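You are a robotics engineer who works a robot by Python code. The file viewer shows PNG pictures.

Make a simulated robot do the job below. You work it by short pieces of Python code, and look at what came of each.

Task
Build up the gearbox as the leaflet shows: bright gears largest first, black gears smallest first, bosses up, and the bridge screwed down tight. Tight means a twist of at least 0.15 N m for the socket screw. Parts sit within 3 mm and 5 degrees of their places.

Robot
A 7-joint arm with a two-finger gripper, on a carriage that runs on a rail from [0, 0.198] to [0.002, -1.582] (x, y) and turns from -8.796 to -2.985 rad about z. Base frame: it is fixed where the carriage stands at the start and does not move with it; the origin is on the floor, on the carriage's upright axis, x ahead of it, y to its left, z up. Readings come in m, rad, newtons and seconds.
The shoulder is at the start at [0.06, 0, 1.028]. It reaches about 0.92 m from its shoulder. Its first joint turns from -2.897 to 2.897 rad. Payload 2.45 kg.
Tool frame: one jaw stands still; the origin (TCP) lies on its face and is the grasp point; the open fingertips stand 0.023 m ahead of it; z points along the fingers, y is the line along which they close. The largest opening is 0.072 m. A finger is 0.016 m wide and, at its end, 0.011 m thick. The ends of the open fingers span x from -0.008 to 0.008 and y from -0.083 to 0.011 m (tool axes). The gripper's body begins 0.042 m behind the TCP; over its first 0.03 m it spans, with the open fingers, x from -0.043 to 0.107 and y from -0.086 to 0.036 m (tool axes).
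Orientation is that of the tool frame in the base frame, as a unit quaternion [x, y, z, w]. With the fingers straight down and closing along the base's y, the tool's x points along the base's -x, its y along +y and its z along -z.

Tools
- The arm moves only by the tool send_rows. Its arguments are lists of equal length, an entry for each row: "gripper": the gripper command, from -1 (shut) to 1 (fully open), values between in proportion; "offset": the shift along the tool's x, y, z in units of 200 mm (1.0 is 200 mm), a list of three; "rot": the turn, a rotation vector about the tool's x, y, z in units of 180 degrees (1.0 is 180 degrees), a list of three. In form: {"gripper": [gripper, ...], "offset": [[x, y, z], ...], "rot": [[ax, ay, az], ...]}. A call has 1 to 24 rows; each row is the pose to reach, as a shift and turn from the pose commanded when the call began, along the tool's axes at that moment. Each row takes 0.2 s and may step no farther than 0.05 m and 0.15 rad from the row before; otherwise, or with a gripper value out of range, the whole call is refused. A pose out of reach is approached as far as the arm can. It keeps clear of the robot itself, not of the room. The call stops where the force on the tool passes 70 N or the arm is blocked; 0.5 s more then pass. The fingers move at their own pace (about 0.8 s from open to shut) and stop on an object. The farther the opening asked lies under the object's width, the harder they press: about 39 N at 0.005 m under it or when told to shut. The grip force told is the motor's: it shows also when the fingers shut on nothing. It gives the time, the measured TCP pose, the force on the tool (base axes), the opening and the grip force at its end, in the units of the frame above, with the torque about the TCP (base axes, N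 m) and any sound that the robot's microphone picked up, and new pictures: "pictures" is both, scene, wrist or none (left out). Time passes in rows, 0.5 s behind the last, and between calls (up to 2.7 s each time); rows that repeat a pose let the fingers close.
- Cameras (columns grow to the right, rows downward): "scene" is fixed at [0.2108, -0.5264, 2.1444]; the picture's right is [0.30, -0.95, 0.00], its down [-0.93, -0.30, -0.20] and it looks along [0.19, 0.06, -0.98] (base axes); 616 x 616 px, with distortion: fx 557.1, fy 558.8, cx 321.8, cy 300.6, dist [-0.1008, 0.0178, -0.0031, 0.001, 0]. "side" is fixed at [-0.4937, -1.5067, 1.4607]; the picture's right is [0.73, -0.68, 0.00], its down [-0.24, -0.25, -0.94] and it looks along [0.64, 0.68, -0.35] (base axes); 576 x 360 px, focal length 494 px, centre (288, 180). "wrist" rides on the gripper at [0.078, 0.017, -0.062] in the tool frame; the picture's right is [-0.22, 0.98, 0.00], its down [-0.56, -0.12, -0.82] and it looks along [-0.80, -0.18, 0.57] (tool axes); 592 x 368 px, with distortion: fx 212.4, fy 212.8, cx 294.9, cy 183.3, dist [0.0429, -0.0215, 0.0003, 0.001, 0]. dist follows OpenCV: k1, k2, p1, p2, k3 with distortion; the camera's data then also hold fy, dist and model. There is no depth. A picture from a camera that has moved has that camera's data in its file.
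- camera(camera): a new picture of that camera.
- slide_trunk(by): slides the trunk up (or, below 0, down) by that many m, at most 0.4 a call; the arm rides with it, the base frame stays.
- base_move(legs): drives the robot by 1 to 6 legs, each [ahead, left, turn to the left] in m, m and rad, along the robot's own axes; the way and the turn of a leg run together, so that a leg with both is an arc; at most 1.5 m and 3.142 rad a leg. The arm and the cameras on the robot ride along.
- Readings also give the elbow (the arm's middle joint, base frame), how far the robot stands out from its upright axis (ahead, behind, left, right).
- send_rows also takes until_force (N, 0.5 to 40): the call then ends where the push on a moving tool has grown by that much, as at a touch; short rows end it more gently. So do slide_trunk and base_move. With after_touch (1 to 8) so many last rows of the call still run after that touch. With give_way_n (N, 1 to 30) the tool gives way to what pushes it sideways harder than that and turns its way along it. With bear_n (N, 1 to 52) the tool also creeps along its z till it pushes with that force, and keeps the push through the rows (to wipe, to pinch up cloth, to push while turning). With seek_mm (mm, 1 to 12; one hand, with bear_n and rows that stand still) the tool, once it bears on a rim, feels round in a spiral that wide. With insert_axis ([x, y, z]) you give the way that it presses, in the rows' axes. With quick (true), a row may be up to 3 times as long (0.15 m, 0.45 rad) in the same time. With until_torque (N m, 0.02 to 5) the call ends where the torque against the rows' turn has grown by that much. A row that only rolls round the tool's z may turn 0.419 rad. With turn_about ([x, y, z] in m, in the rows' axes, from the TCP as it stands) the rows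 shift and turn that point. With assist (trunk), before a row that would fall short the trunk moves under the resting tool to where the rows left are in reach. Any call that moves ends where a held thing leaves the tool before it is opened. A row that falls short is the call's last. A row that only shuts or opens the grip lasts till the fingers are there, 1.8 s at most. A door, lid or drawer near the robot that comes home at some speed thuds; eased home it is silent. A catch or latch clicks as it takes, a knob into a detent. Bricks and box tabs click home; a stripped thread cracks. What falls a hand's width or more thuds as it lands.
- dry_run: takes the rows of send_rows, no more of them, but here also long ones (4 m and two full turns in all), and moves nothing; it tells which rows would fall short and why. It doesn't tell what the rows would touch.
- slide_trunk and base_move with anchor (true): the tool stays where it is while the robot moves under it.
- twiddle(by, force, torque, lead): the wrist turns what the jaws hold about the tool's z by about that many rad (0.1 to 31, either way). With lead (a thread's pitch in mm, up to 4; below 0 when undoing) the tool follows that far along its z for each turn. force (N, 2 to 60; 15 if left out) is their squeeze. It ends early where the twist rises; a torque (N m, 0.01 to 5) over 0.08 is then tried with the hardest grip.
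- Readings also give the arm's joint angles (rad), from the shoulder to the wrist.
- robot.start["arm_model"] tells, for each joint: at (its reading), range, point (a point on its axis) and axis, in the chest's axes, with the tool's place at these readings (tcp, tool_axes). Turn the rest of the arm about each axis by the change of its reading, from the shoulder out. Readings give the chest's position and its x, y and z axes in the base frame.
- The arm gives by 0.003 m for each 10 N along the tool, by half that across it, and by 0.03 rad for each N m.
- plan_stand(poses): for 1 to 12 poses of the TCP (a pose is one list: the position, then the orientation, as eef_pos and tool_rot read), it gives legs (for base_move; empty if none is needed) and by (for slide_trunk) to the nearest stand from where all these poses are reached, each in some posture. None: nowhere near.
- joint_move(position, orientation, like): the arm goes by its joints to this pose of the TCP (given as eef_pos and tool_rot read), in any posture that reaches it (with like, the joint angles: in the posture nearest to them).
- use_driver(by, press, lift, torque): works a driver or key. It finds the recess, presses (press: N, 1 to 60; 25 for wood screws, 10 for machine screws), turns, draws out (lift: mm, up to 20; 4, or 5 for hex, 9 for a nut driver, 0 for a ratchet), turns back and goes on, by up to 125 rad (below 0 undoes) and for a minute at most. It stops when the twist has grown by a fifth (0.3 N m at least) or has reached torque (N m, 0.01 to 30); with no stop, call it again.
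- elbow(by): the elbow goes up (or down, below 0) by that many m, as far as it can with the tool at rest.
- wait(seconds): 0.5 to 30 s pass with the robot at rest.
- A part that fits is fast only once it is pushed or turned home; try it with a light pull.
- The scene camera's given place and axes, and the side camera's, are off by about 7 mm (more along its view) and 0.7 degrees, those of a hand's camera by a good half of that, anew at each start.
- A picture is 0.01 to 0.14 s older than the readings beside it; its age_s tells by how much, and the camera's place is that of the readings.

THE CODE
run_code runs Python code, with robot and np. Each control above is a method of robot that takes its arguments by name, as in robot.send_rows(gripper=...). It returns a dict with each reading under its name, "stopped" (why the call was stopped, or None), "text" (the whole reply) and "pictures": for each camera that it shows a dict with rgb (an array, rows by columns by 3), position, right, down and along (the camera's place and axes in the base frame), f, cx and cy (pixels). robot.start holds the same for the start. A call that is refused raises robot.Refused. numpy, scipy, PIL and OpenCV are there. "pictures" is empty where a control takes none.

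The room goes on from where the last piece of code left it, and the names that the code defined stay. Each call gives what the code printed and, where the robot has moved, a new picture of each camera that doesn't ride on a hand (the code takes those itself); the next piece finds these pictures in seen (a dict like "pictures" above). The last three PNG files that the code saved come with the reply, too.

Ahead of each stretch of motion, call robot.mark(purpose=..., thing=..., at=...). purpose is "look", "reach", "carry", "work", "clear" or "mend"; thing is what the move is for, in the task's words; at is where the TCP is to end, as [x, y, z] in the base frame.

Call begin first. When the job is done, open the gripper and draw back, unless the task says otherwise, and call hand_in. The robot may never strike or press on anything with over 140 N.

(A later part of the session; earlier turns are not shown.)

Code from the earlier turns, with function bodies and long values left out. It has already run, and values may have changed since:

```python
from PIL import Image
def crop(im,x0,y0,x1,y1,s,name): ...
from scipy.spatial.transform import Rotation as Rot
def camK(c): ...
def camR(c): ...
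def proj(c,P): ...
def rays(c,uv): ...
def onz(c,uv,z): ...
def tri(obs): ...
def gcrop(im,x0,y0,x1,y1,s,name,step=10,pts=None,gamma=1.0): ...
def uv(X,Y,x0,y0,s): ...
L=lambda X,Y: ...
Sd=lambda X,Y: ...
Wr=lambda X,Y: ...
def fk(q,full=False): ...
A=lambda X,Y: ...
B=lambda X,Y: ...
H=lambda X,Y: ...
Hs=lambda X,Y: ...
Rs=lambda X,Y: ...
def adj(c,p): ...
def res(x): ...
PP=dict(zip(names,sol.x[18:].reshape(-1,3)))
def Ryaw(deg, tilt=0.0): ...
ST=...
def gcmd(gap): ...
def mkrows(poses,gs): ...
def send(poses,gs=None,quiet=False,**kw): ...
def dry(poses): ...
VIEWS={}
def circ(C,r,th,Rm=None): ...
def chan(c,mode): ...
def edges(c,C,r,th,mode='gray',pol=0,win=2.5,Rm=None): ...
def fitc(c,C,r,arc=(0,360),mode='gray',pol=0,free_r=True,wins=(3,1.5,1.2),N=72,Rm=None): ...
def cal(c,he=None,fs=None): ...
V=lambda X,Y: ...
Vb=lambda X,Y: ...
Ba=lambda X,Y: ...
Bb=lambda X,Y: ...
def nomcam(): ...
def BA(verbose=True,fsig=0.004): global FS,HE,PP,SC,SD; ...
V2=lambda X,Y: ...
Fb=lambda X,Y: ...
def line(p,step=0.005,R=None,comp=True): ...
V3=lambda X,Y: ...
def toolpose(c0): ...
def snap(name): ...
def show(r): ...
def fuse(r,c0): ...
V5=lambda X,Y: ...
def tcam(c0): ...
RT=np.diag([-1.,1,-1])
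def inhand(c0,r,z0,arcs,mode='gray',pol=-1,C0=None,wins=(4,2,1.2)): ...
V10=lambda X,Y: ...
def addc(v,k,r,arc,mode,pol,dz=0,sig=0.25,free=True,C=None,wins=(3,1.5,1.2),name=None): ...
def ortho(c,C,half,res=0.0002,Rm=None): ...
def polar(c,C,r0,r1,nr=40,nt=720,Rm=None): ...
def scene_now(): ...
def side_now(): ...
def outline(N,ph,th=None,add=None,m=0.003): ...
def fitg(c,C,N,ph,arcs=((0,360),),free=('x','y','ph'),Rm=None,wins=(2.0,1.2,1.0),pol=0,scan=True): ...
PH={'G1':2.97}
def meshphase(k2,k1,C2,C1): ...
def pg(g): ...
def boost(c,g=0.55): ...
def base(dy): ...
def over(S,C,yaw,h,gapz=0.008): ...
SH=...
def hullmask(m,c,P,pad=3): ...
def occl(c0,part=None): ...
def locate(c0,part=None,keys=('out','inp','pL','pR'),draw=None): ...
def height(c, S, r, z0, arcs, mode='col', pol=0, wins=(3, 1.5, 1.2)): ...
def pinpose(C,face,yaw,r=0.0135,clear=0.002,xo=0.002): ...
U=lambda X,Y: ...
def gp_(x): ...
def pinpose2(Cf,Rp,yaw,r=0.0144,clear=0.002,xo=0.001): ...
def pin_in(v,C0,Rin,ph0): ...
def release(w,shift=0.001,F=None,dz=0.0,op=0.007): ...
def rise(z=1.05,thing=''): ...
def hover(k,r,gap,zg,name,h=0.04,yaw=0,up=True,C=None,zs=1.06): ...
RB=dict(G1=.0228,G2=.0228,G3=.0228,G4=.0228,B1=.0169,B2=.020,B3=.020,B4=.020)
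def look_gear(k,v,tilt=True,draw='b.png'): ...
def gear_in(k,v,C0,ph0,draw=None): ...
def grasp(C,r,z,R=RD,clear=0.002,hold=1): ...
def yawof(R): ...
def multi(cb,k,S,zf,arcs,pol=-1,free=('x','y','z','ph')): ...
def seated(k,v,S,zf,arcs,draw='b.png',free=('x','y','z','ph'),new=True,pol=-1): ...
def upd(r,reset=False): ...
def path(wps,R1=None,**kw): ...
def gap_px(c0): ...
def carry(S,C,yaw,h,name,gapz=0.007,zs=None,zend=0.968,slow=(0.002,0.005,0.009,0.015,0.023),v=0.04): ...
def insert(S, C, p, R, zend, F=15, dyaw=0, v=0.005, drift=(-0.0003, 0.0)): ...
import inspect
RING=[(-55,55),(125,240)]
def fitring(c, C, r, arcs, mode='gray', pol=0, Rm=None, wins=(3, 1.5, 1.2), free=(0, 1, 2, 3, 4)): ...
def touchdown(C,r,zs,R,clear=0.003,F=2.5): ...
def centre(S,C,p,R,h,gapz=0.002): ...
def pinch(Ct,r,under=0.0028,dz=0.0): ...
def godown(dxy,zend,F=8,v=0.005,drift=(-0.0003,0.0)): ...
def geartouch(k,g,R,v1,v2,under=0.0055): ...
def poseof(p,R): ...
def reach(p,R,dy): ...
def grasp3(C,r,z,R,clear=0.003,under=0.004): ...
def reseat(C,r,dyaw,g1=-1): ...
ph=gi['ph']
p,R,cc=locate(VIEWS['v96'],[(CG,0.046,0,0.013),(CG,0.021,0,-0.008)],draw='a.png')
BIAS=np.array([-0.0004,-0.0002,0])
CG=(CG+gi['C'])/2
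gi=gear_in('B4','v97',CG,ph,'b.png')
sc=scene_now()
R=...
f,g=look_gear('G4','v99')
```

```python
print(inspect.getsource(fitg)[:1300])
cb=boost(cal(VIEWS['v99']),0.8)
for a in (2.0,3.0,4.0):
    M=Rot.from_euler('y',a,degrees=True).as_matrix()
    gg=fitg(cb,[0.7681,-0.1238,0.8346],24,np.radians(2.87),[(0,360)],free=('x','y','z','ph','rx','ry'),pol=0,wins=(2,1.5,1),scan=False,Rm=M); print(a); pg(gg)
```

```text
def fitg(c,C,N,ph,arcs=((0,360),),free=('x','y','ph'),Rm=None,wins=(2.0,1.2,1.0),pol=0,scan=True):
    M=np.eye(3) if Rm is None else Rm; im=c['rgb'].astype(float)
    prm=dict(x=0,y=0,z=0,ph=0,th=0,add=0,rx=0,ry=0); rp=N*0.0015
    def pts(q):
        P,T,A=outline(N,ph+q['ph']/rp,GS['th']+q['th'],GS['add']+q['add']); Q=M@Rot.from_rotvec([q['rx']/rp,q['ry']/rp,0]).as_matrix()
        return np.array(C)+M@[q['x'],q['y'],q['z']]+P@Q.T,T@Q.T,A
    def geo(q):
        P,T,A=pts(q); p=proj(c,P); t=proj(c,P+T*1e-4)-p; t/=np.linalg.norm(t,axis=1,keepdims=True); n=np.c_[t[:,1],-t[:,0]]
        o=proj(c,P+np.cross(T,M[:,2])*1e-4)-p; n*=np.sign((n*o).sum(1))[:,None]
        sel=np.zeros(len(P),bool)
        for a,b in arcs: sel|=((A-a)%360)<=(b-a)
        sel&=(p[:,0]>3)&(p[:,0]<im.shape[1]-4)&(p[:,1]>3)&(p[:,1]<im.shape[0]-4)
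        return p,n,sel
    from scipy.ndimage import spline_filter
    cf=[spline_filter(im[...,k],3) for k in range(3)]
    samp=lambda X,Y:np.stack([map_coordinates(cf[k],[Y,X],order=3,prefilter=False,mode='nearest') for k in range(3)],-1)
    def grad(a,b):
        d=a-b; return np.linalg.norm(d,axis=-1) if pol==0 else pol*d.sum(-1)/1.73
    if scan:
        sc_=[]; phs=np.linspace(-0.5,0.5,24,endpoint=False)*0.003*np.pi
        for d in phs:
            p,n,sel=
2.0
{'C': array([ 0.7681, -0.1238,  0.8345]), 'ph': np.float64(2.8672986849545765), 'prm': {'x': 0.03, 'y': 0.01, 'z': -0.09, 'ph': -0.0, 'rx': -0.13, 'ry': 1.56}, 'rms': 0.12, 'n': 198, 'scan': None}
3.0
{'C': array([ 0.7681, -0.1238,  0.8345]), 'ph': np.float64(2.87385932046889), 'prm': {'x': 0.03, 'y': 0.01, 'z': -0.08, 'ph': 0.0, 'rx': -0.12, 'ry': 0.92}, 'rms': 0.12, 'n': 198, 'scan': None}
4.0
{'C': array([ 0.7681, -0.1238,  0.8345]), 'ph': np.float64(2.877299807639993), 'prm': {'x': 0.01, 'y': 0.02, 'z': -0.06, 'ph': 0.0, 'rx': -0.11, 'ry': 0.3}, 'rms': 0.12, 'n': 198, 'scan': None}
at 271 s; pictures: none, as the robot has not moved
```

```python
R=Ryaw(0,-4.45); Cg=np.array([0.7681,-0.1238,0.8345]); rb=RB['G4']
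ST['ep']=ST['p']-ST['cp']
Cx=Cg-0.0243*R[:,2]
d=dry([(Cx+R[:,1]*(rb+0.003)-ST['ep'],R)]); assert 'every row' in d['text']
r=touchdown(Cx,rb,Cg[2]-0.001,R,clear=0.0032)
c=snap('v100'); C0=ST['R'].T@(Cg-ST['p']); print(C0)
gi=gear_in('G4','v100',C0,2.87-yawof(ST['R']),'a.png')
t=boost(tcam(VIEWS['v100']),0.8); pg(fitg(t,gi['C'],24,np.radians(gi['ph']),[(105,258),(-62,62)],free=('x','y','z','ph','rx','ry'),pol=0,Rm=RT,scan=False))
assert r['stopped'] and gi['C'][1]<-rb-0.0003 and gi['C'][2]<0.026
r=pinch(gi['C'],rb-0.0003,under=0.008)
c=snap('v101'); gi=gear_in('G4','v101',np.array([0,-rb,gi['C'][2]]),gi['ph'],'b.png')
t=boost(tcam(VIEWS['v101']),0.8); pg(fitg(t,gi['C'],24,np.radians(gi['ph']),[(105,258),(-62,62)],free=('x','y','z','ph','rx','ry'),pol=0,Rm=RT,scan=False))
```

```text
1 rows; every row is in reach
t 273.5 p [ 0.7717 -0.0976  0.8584] err [-6.9 -5.9  2.2] rv [0.02 4.35 0.05] F [0.8, 0.9, 0.9] T [-0.05, 0.0, -0.01] gap 0.0585 gf 0.1 q [-0.072, 1.332, -0.068, 0.506, -0.424, 1.649, -0.461]
   > stopped in row 10: the force on the tool changed by as much as was asked; the commanded pose now lies on the row's line, as far along as the tool got
[ 0.0018 -0.0262  0.0241]
{'C': array([ 0.0019, -0.0259,  0.0243]), 'ph': np.float64(2.912254695251047), 'prm': {'x': -0.1, 'y': 0.29, 'z': -0.17, 'ph': 0.06}, 'rms': 0.13, 'n': 154, 'scan': None}
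  boss far arc [ 0.0014 -0.0263  0.0243] 0.15
{'C': array([ 0.0019, -0.0259,  0.0243]), 'ph': np.float64(2.8495193925967186), 'prm': {'x': -0.05, 'y': 0.02, 'z': 0.01, 'ph': -0.04, 'rx': -0.07, 'ry': 0.13}, 'rms': 0.13, 'n': 154, 'scan': None}
t 275.1 p [ 0.7694 -0.1006  0.8592] err [-7.3 -5.8  2.8] rv [-0.01  4.28 -0.05] F [0.67, 0.72, 2.96] T [0.0, 0.0, 0.0] gap 0.0444 gf 38.1 q [-0.068, 1.312, -0.065, 0.55, -0.415, 1.618, -0.449]
{'C': array([ 0.    , -0.0228,  0.0244]), 'ph': np.float64(2.9553151681721967), 'prm': {'x': -0.03, 'y': -0.0, 'z': -0.13, 'ph': 0.03}, 'rms': 0.13, 'n': 149, 'scan': None}
  boss far arc [-0.0006 -0.0232  0.0244] 0.14
{'C': array([ 0.0001, -0.0228,  0.0244]), 'ph': np.float64(2.9061285620324124), 'prm': {'x': -0.07, 'y': 0.04, 'z': 0.03, 'ph': -0.03, 'rx': -0.03, 'ry': 0.15}, 'rms': 0.12, 'n': 150, 'scan': None}
at 275 s; pictures: scene, side, a.png, b.png
```

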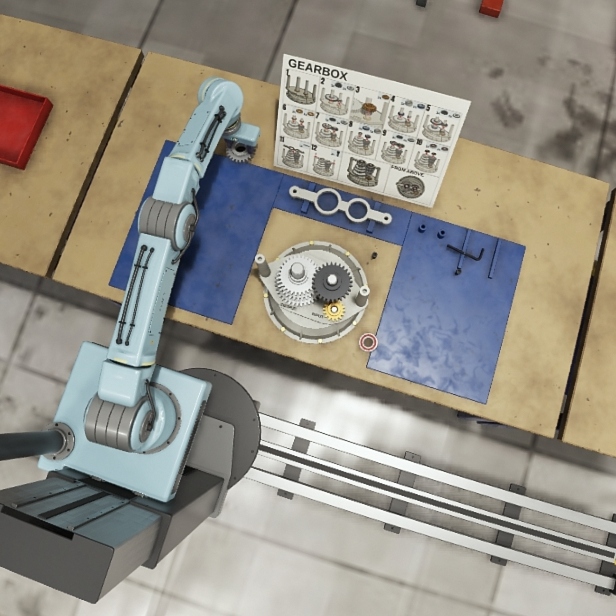

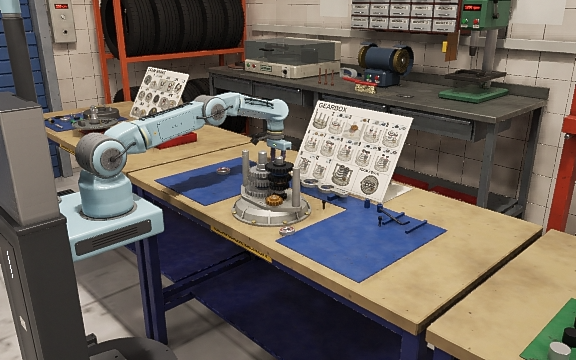

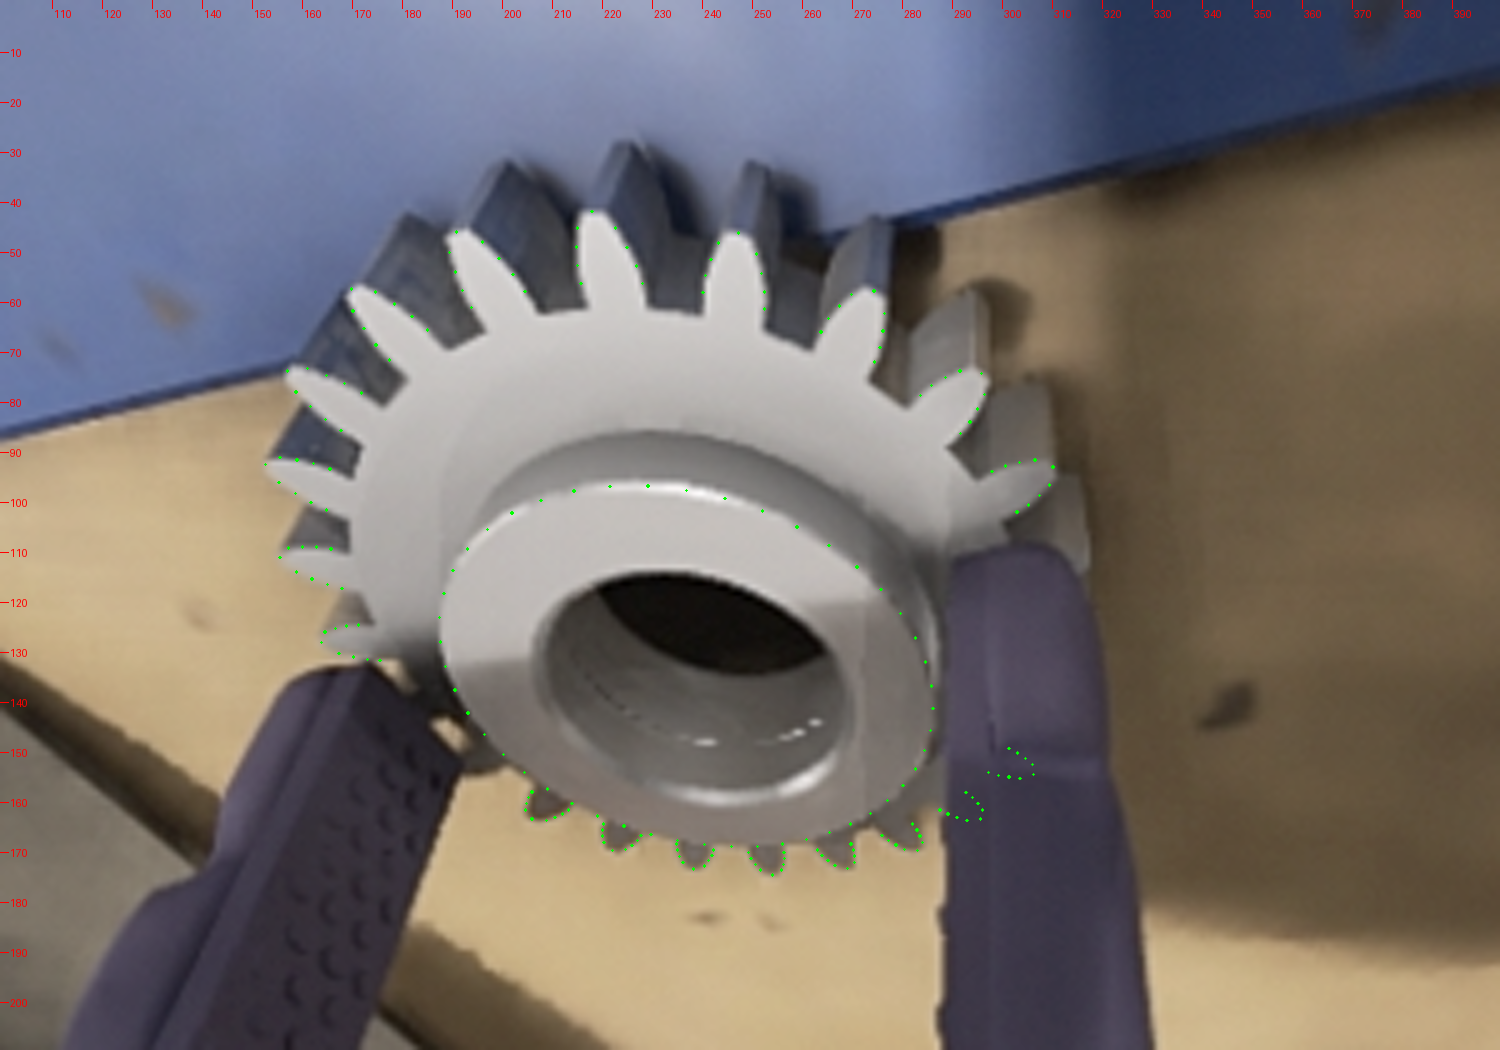

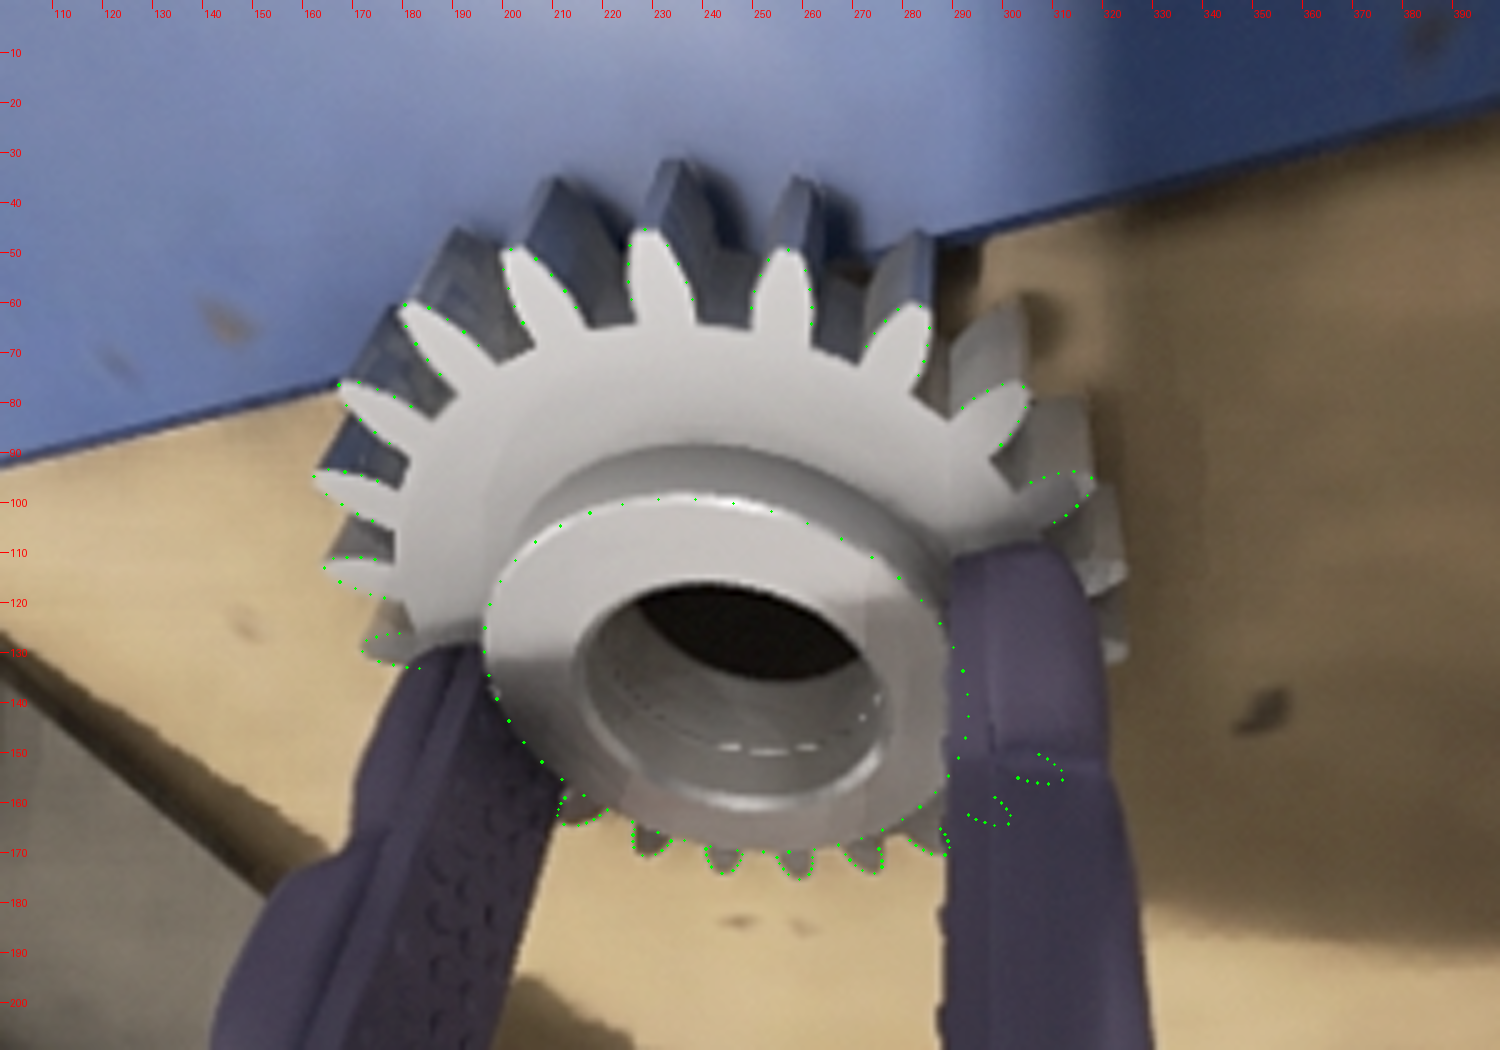

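```python
def carry(S,C,yaw,h,name,gapz=0.007,zs=None,zend=0.968,slow=(0.002,0.005,0.009,0.015,0.023),v=0.04,via=(0,0),rspan=(0.1,0.85),test=False,rc=None):
    t,R=over(S,C,yaw,h,gapz); p=ST['p']; zs=zs or t[2]+0.012
    d=np.r_[(t-p)[:2],0]; L=np.linalg.norm(d); cp0=ST['cp'].copy()
    pre=[(cp0+[0,0,s],ST['cR']) for s in slow]
    ST['cp']=pre[-1][0]
    ps=path([[p[0]+via[0],p[1]+via[1],zs],[t[0],t[1],zs],t],R,rc=[rc or min(0.15,max(0.05,L-0.15)),0.02],acc=0.012,vend=0.008,rspan=rspan,v=v)
    ST['cp']=cp0
    d=dry(pre+ps); assert 'every row' in d['text']
    if test: return pre+ps
    robot.mark(purpose='carry',thing=name,at=[float(t[0]),float(t[1]),zend])
    return send(pre+ps)
CG=gi['C'].copy(); ph=2.93
ST['ep']=np.array([-0.0085,-0.003,0.0])
r=carry(SH['out']+BIAS,CG,-2.9,0.013,'smallest bright gear',gapz=0.006,zend=1.006,v=0.042,via=(-0.04,0.0)); assert not r['stopped']
c=snap('v102'); gi=gear_in('G4','v102',CG,ph)
p,R,cc=locate(VIEWS['v102'],[(CG,0.040,0,0.013),(CG,0.024,0,-0.008)],draw='a.png'); print(p+R@CG-SH['out'],yawof(R))
g3=fitg(boost(cc,0.55),[*SH['inp'][:2],0.982],28,np.radians(PH['B4']),[(130,300)],free=('x','y','z','ph'),pol=0,scan=False); pg(g3)
gcrop(boost(cc,0.7)['rgb'],60,0,340,180,5,'b.png',pts=g3['fit'])
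```

```text
22 rows; every row is in reach
t 279.8 p [ 0.4716 -0.3594  1.0516] err [-9.2 -1.2  1.7] rv [-0.02  0.08 -2.9 ] F [0.6, 0.5, -3.6] T [0.1, 0.02, 0.02] gap 0.0444 gf 38.2 q [0.382, 0.375, -0.143, 1.833, -0.236, 1.101, -0.799]
{'C': array([ 0.    , -0.0228,  0.0243]), 'ph': np.float64(2.910906844492878), 'prm': {'x': -0.02, 'y': 0.02, 'z': 0.1, 'ph': -0.01}, 'rms': 0.13, 'n': 143, 'scan': None}
  boss far arc [-0.0004 -0.0231  0.0243] 0.12
locate: shift mm [-0.2  -0.16 -0.28] rot [-0.02  0.08 -0.01] [('inp', 77), ('inp', 42), ('pL', 74), ('pR', 90)] med px 0.14
[-0.0013  0.0014  0.0204] -2.911144912627905
{'C': array([ 0.471 , -0.4609,  0.9815]), 'ph': np.float64(-6.289056621093783), 'prm': {'x': -0.54, 'y': 0.96, 'z': -0.49, 'ph': 0.12}, 'rms': 0.13, 'n': 106, 'scan': None}
at 280 s; pictures: scene, side, a.png, b.png
```

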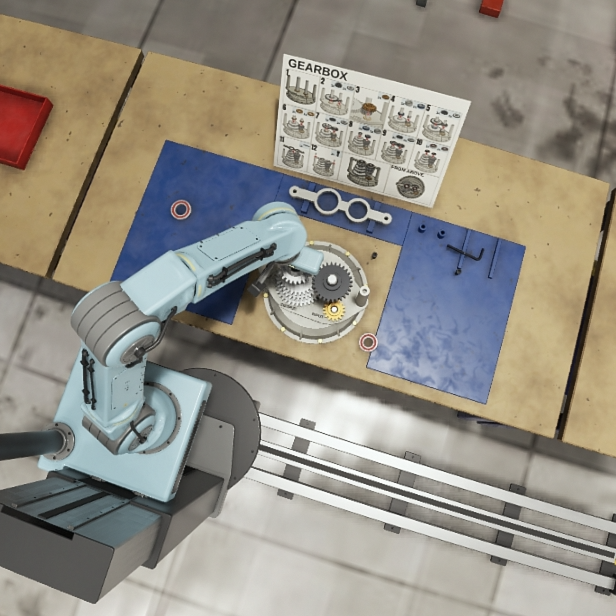

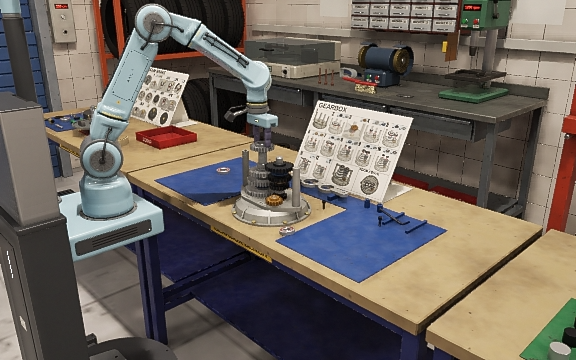

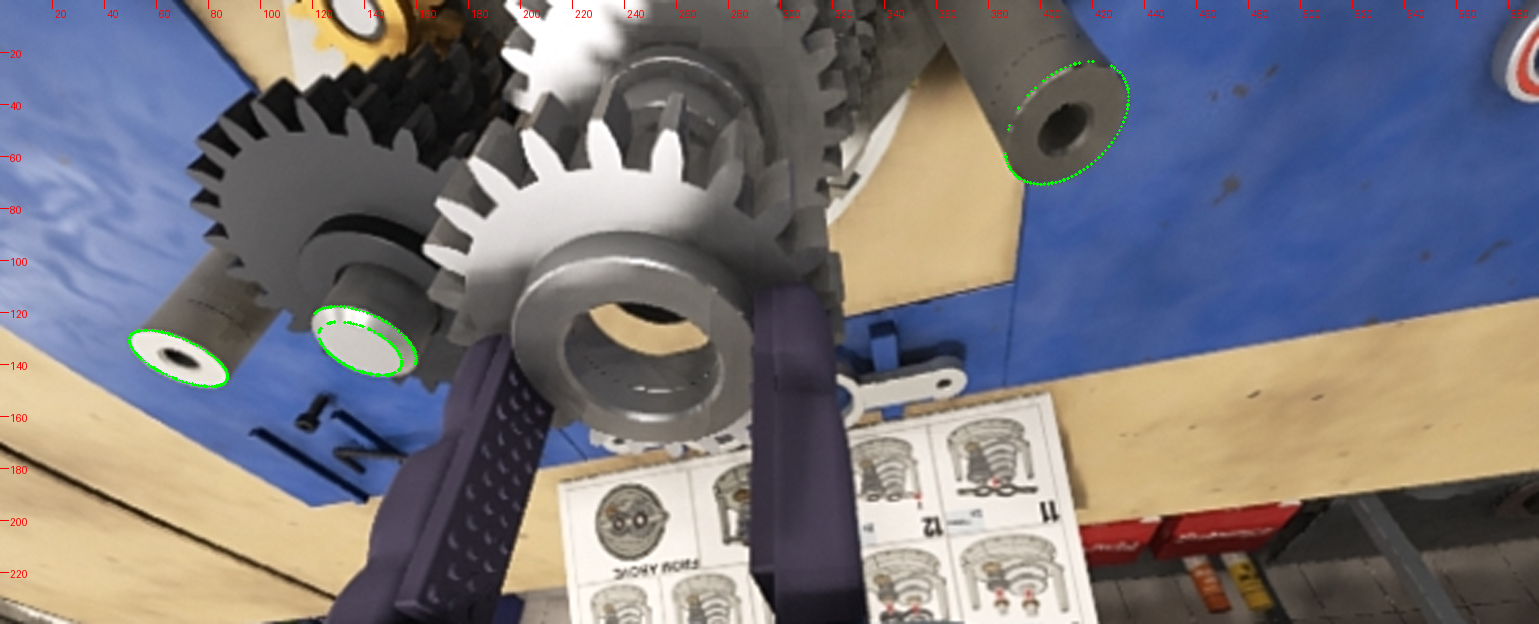

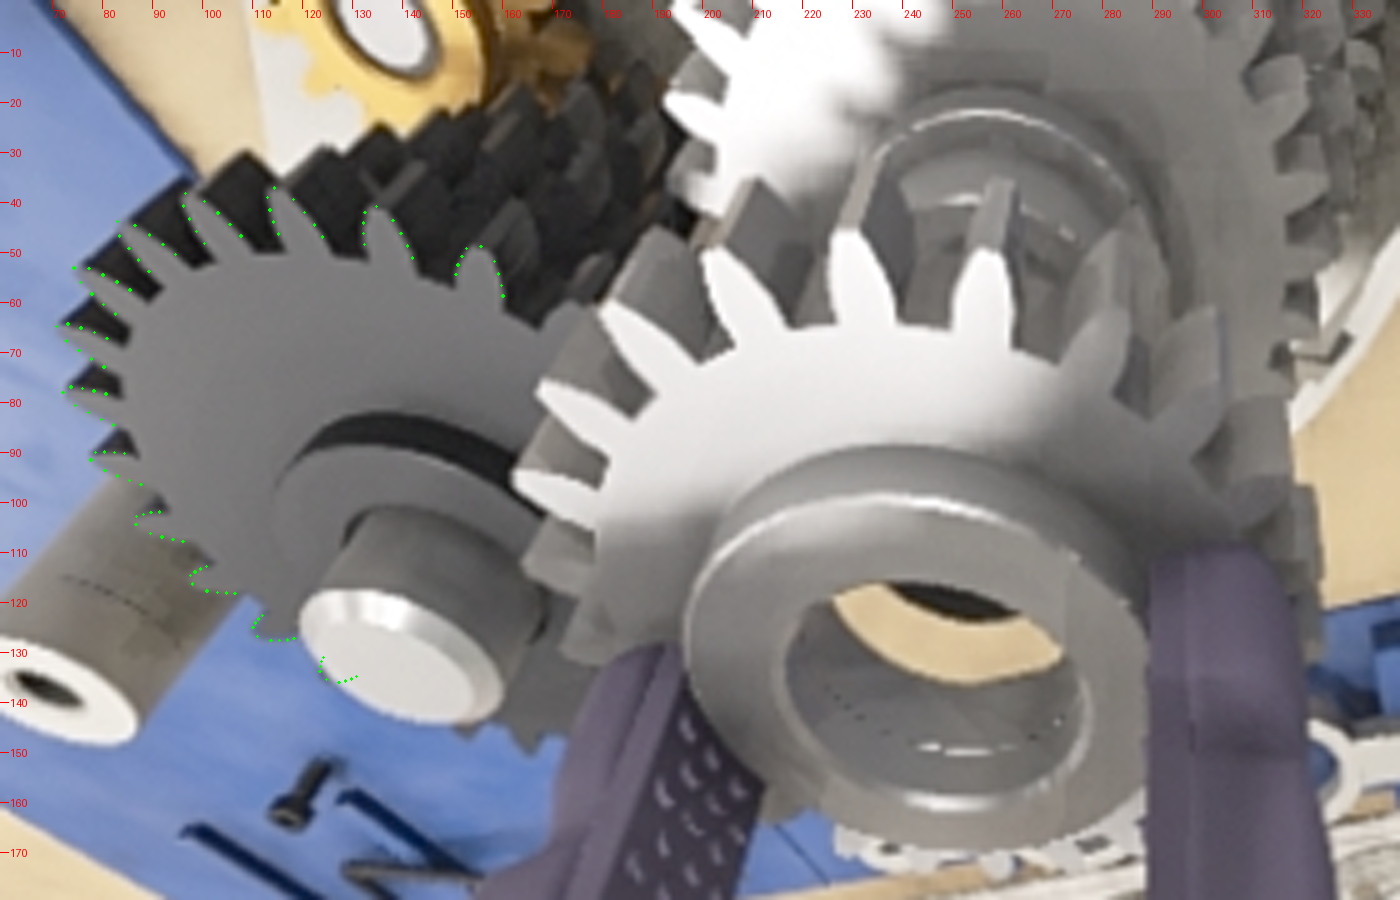

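```python
BIAS=np.array([-0.0004,-0.0000,0]); ST['ep']=p-ST['cp']
r=insert(SH['out'],CG,p,R,1.0048,F=13,drift=(-0.0005,0))
c=snap('v103'); gi=gear_in('G4','v103',CG,ph,'b.png'); print('face z',(ST['p']+ST['R']@gi['C']))
```

```text
correction [ 0.9284 -1.3852]
t 282.4 p [ 0.4724 -0.3607  1.0054] err [-9.  -1.2  2. ] rv [-0.    0.06 -2.87] F [-1.1, 3.8, 0.4] T [0.08, -0.08, -0.02] gap 0.0444 gf 38.4 q [0.393, 0.438, -0.134, 1.89, -0.176, 0.956, -0.771]
{'C': array([ 0.0001, -0.0228,  0.0243]), 'ph': np.float64(2.7835446919090945), 'prm': {'x': -0.05, 'y': -0.03, 'z': 0.14, 'ph': -0.09}, 'rms': 0.13, 'n': 117, 'scan': None}
  boss far arc [-0.0007 -0.0236  0.0243] 0.09
face z [ 0.4711 -0.3835  0.9811]
at 282 s; pictures: scene, side, b.png
```

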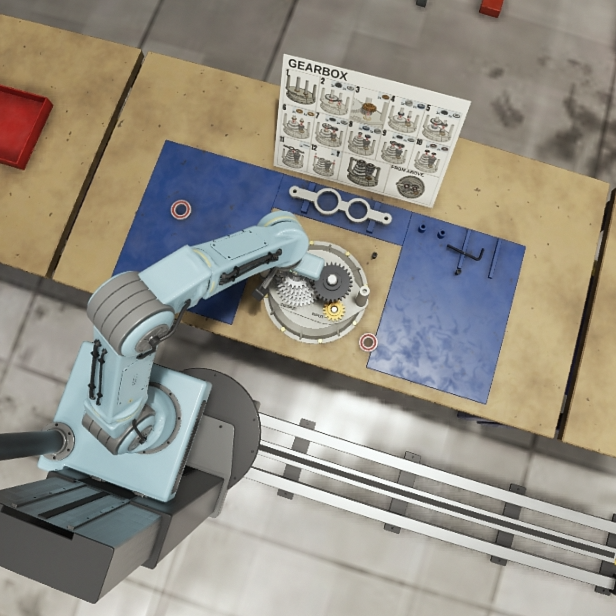

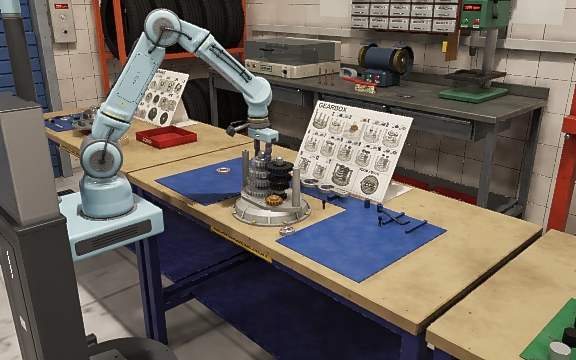

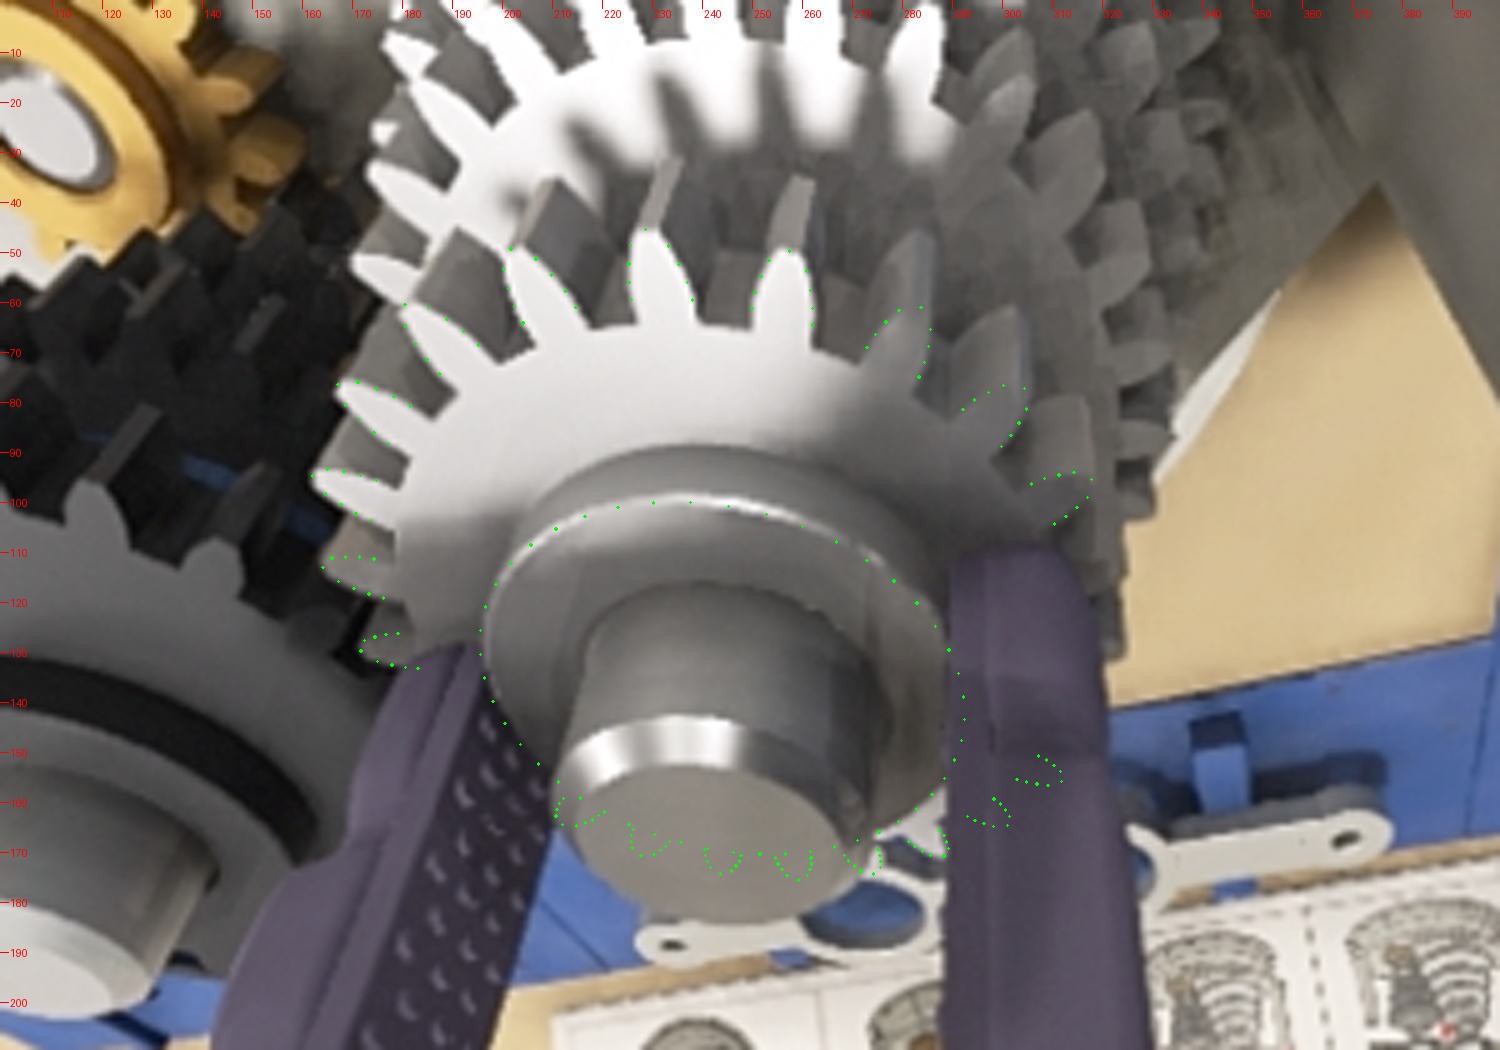

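```python
robot.mark(purpose='clear',thing='smallest bright gear',at=[float(x) for x in ST['p']])
r=release(0.046,shift=0.0014,dz=0.0012)
g=seated('G4','v104',SH['out'],0.982,[(100,290)],draw='a.png'); PH['G4']=g['ph']
ST['ep']=ST['p']-ST['cp']
r=hover('brL',0.026,0.066,0.850,'large bearing',yaw=-3,h=0.035)
c=snap('v105')
f=fitc(c,PP['brL'],0.026,[(0,360)],'gray',0,wins=(5,2,1.2)); f2=fitc(c,f['C'],0.0143,[(0,360)],'gray',0,wins=(2,1.5,1.2))
print(f['C'],f['r'],f['rms'],f2['C'],f2['r']); print(height(c,f['C'],f['r'],0.824,[(140,220)]))
gcrop(c['rgb'],150,10,340,170,7,'b.png',pts=list(f['fit'])+list(f2['fit']))
```

```text
t 283.6 p [ 0.4724 -0.3606  1.0059] err [-8.9 -3.2  1.3] rv [-0.01  0.05 -2.88] F [-0.6, 0.6, 0.8] T [0.0, 0.0, -0.03] gap 0.0525 gf 0.1 q [0.391, 0.436, -0.134, 1.892, -0.176, 0.955, -0.768]
{'C': array([ 0.471 , -0.3834,  0.9816]), 'ph': np.float64(-0.10597024549566036), 'prm': {'x': 0.01, 'y': -0.05, 'z': 0.01, 'ph': -0.04}, 'rms': 0.13, 'n': 99, 'scan': None}
t 286.8 p [ 0.5703 -0.0055  0.8833] err [-7.9 -3.6 -0.4] rv [-0.05 -0.   -2.96] F [-0.3, -0.3, 0.8] T [-0.02, 0.01, -0.01] gap 0.0657 gf 0.0 q [-0.272, 0.744, -0.024, 1.758, -0.168, 0.744, 0.093]
[ 0.5656 -0.0347  0.8358] 0.025510227059991147 0.13078578828651743 [ 0.5656 -0.0346  0.8358] 0.013925817095756828
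(np.float64(0.8263), 0.07)
at 287 s; pictures: scene, side, a.png, b.png
```

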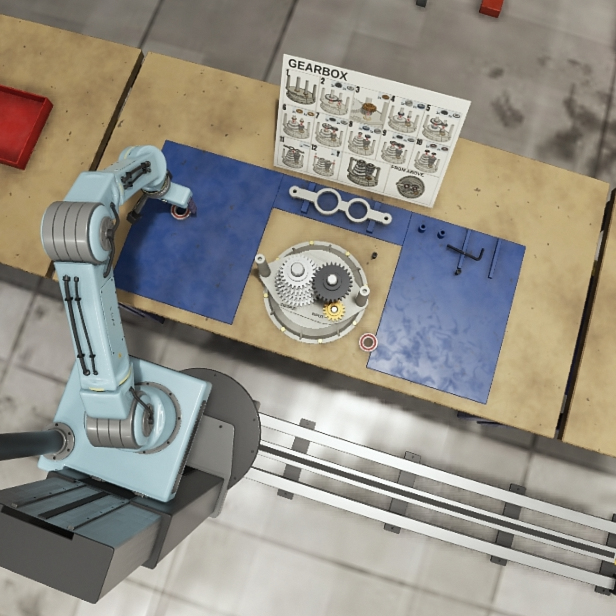

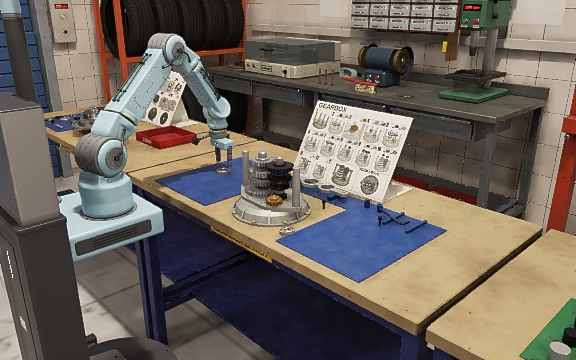

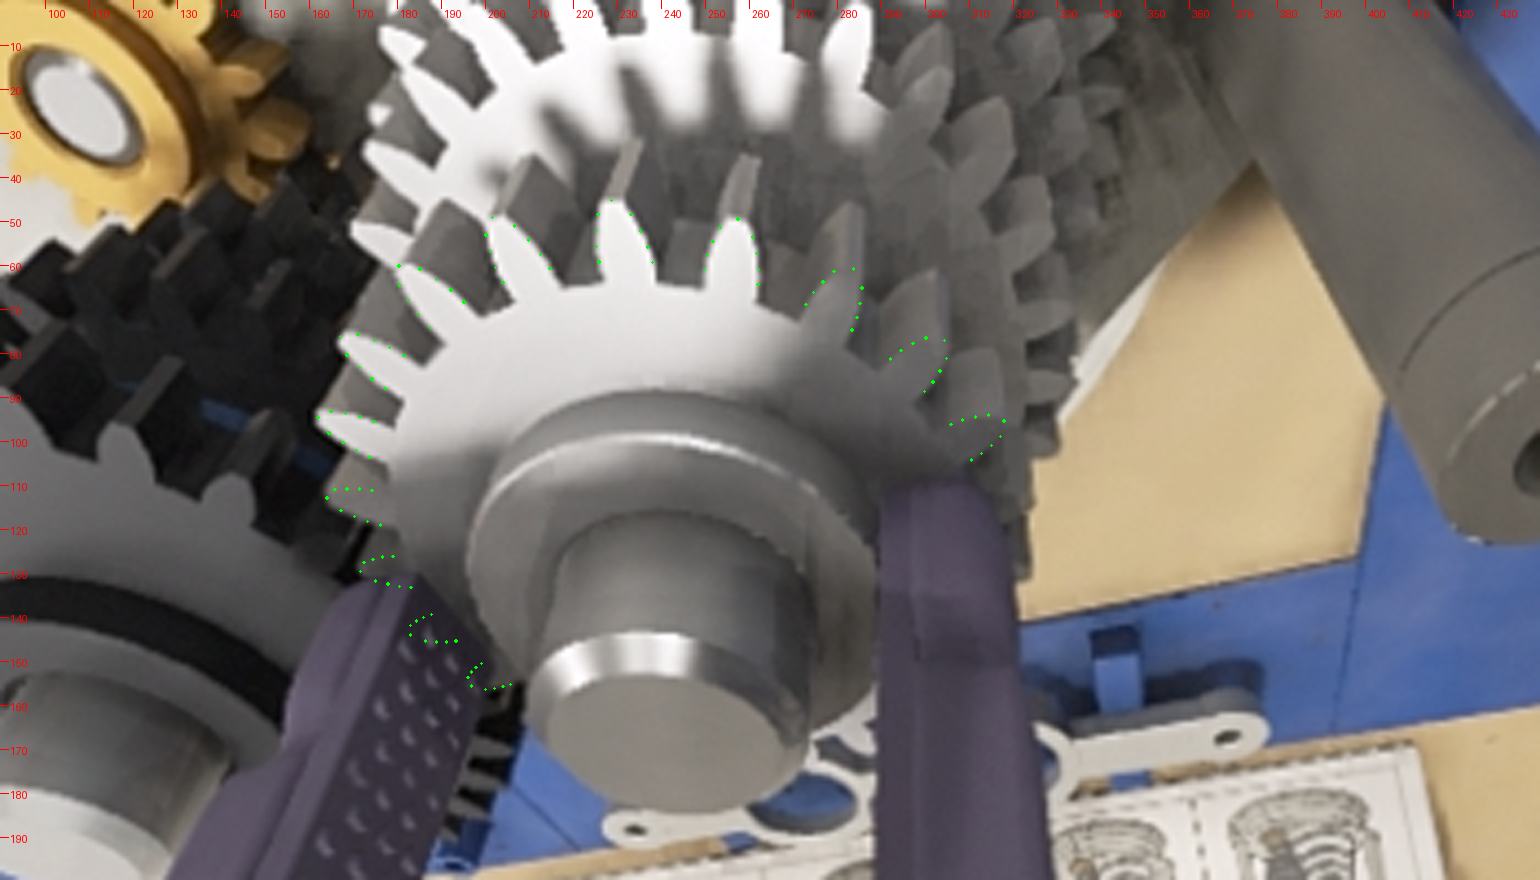

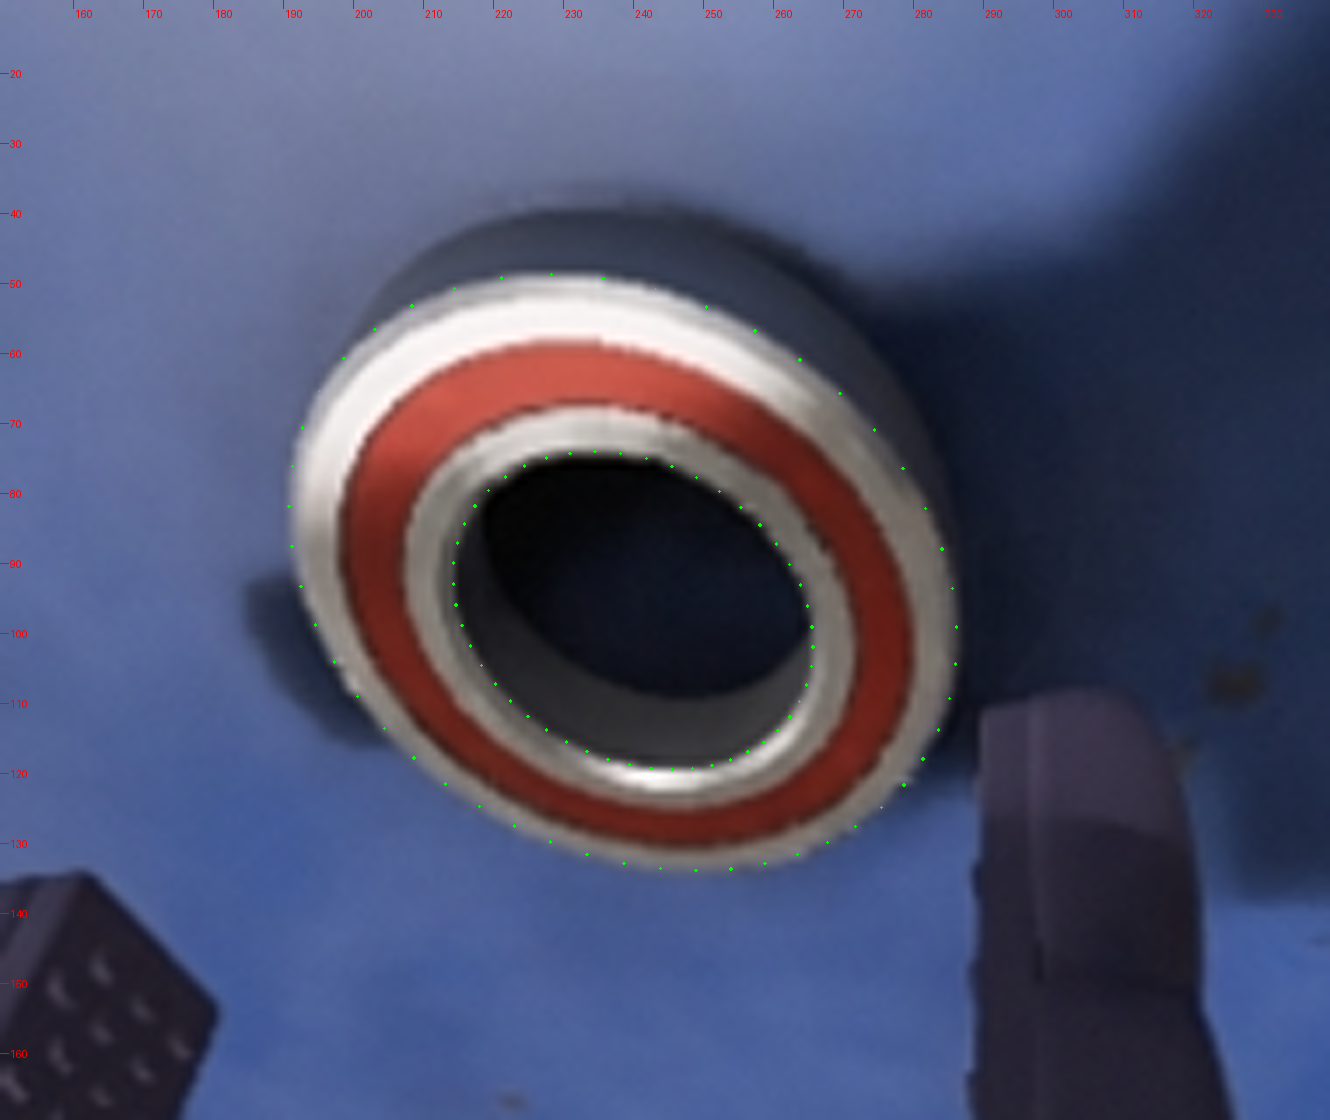

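```python
Cb=c['position']+(f['C']-c['position'])*1.012; print(Cb)
r=grasp3(Cb,0.0258,0.8493,Ryaw(-3),under=0.010)
c=snap('v106'); t=tcam(VIEWS['v106'])
def redrings(t,C0,ro,ri):
    im=t['rgb'].astype(float); red=np.clip((im[...,0]-0.5*(im[...,1]+im[...,2]))/(im.sum(-1)/3+15)*150,0,255)
    tt=dict(t); tt['rgb']=np.repeat(red[...,None],3,-1).astype(np.uint8); Rm=RT if np.linalg.norm(C0)<0.2 else None
    a=fitc(tt,C0,ro,[(0,360)],'gray',0,Rm=Rm,wins=(3,1.5,1.2)); b=fitc(tt,a['C'],ri,[(0,360)],'gray',0,Rm=Rm,wins=(2,1.5,1.2)); return a,b,tt
c5=cal(VIEWS['v105']); a,b,tt=redrings(c5,Cb+[0,0,0.001],0.0218,0.0172); print(a['C'],a['r'],b['C'],b['r'])
a,b,tt=redrings(t,np.array([0,-0.026,ST['p'][2]-a['C'][2]]),a['r'],b['r']); print(a['C'],a['r'],a['rms'],b['C'],b['r'],b['rms'])
fo=fitc(t,a['C']+[0,0,0.001],0.0258,RING,'gray',0,Rm=RT); fi=fitc(t,a['C']+[0,0,0.001],0.0142,[(0,360)],'gray',0,Rm=RT); print(fo['C'],fo['r'],fi['C'],fi['r'])
gcrop(boost(c,0.7)['rgb'],150,50,340,200,7,'b.png',pts=list(a['fit'])+list(b['fit'])+list(fo['fit'])+list(fi['fit']))
```

```text
[ 0.5663 -0.0352  0.8345]
t 289.7 p [ 0.5698 -0.0113  0.8499] err [-5.8 -5.6  0.2] rv [-0.03  0.   -3.09] F [0.07, -0.46, 0.09] T [0.03, -0.03, -0.01] gap 0.0507 gf 36.6 q [-0.26, 0.803, -0.021, 1.77, -0.143, 0.66, 0.108]
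[ 0.5662 -0.0352  0.8355] 0.021909068480639185 [ 0.5663 -0.0352  0.8355] 0.017809564348415186
[ 0.0012 -0.0264  0.0144] 0.02212668742325455 0.09101779659059017 [ 0.0013 -0.0262  0.0144] 0.018009629111329032 0.15885418155541234
[ 0.0023 -0.0265  0.0154] 0.02494849380560729 [ 0.0011 -0.0264  0.0154] 0.014211204808443692
at 290 s; pictures: scene, side, b.png
```

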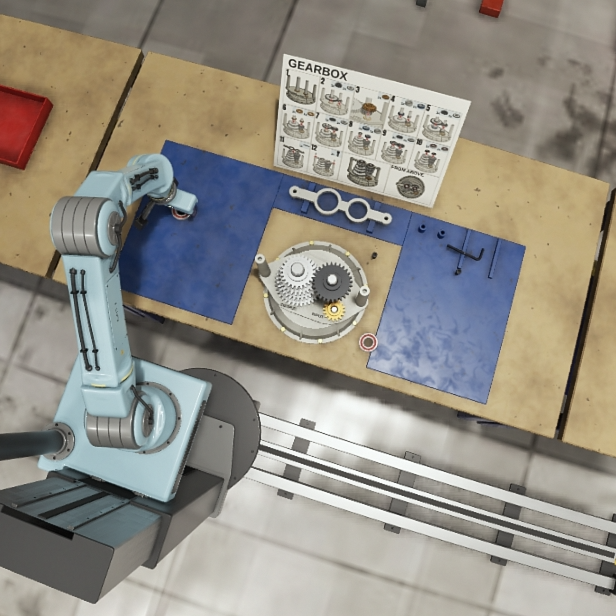

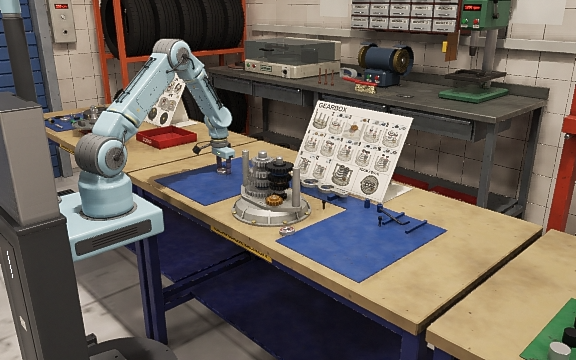

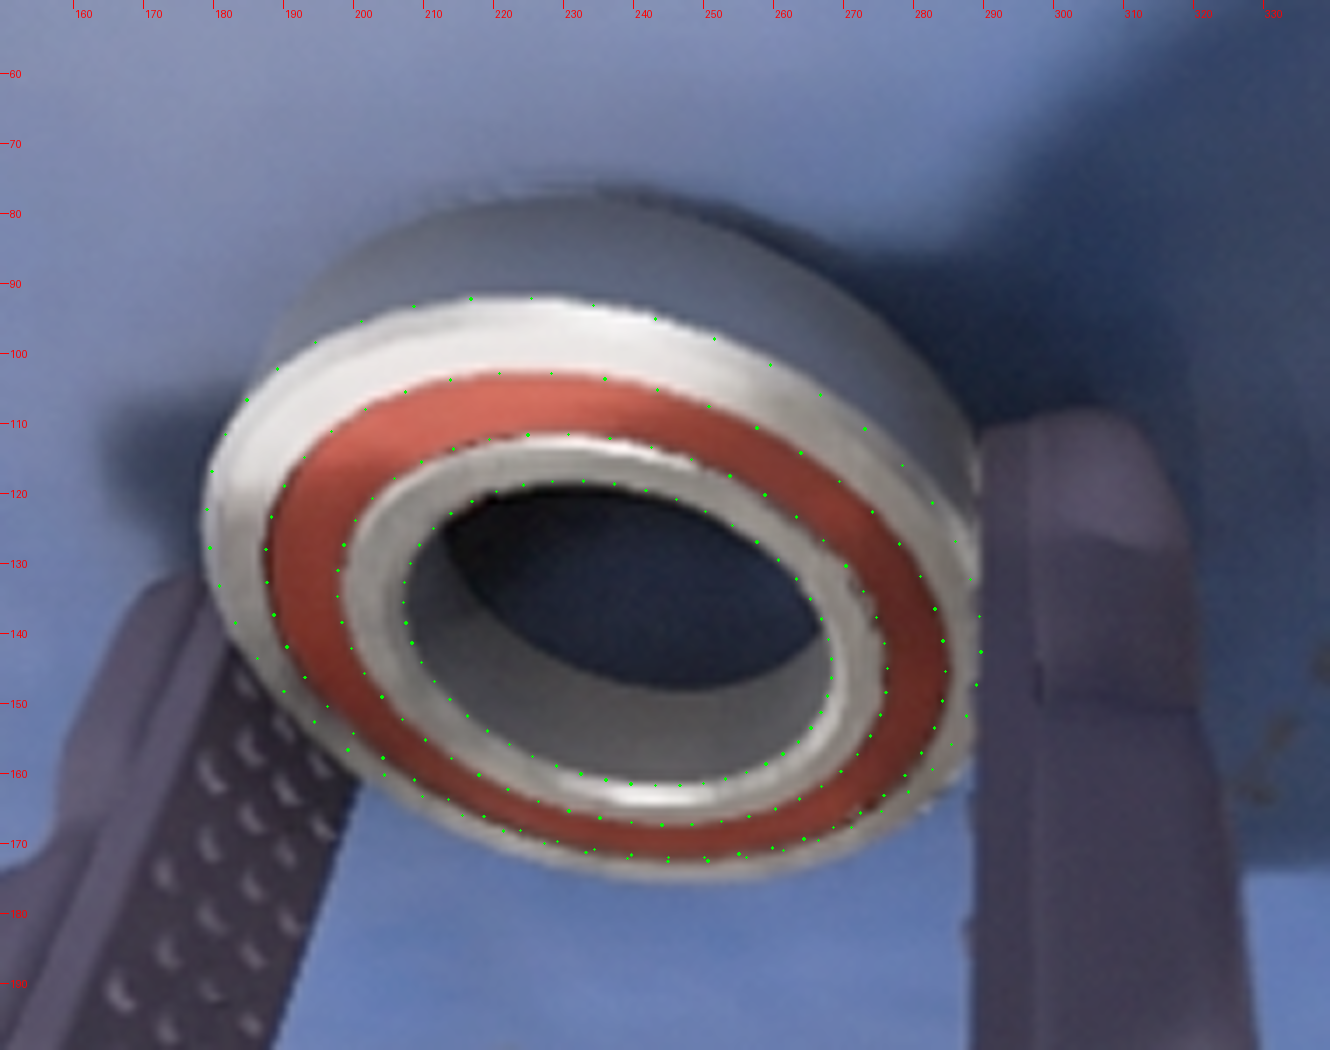

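```python
CW=np.array([0.0014,-0.026,0.0142])
r=reseat(CW,0.0255,-8,g1=gcmd(0.041)); print(r['finger_gap'])
```

```text
t 291.7 p [ 0.5708 -0.0109  0.8478] err [-6.9 -4.1 -1.9] rv [  0.03  -0.01 -11.06] F [-0.23, -0.32, -0.2] T [-0.02, -0.05, -0.03] gap 0.0503 gf 37.3 q [-0.283, 0.808, -0.054, 1.765, -0.098, 0.663, 0.206]
0.0503
at 292 s; pictures: scene, side
```

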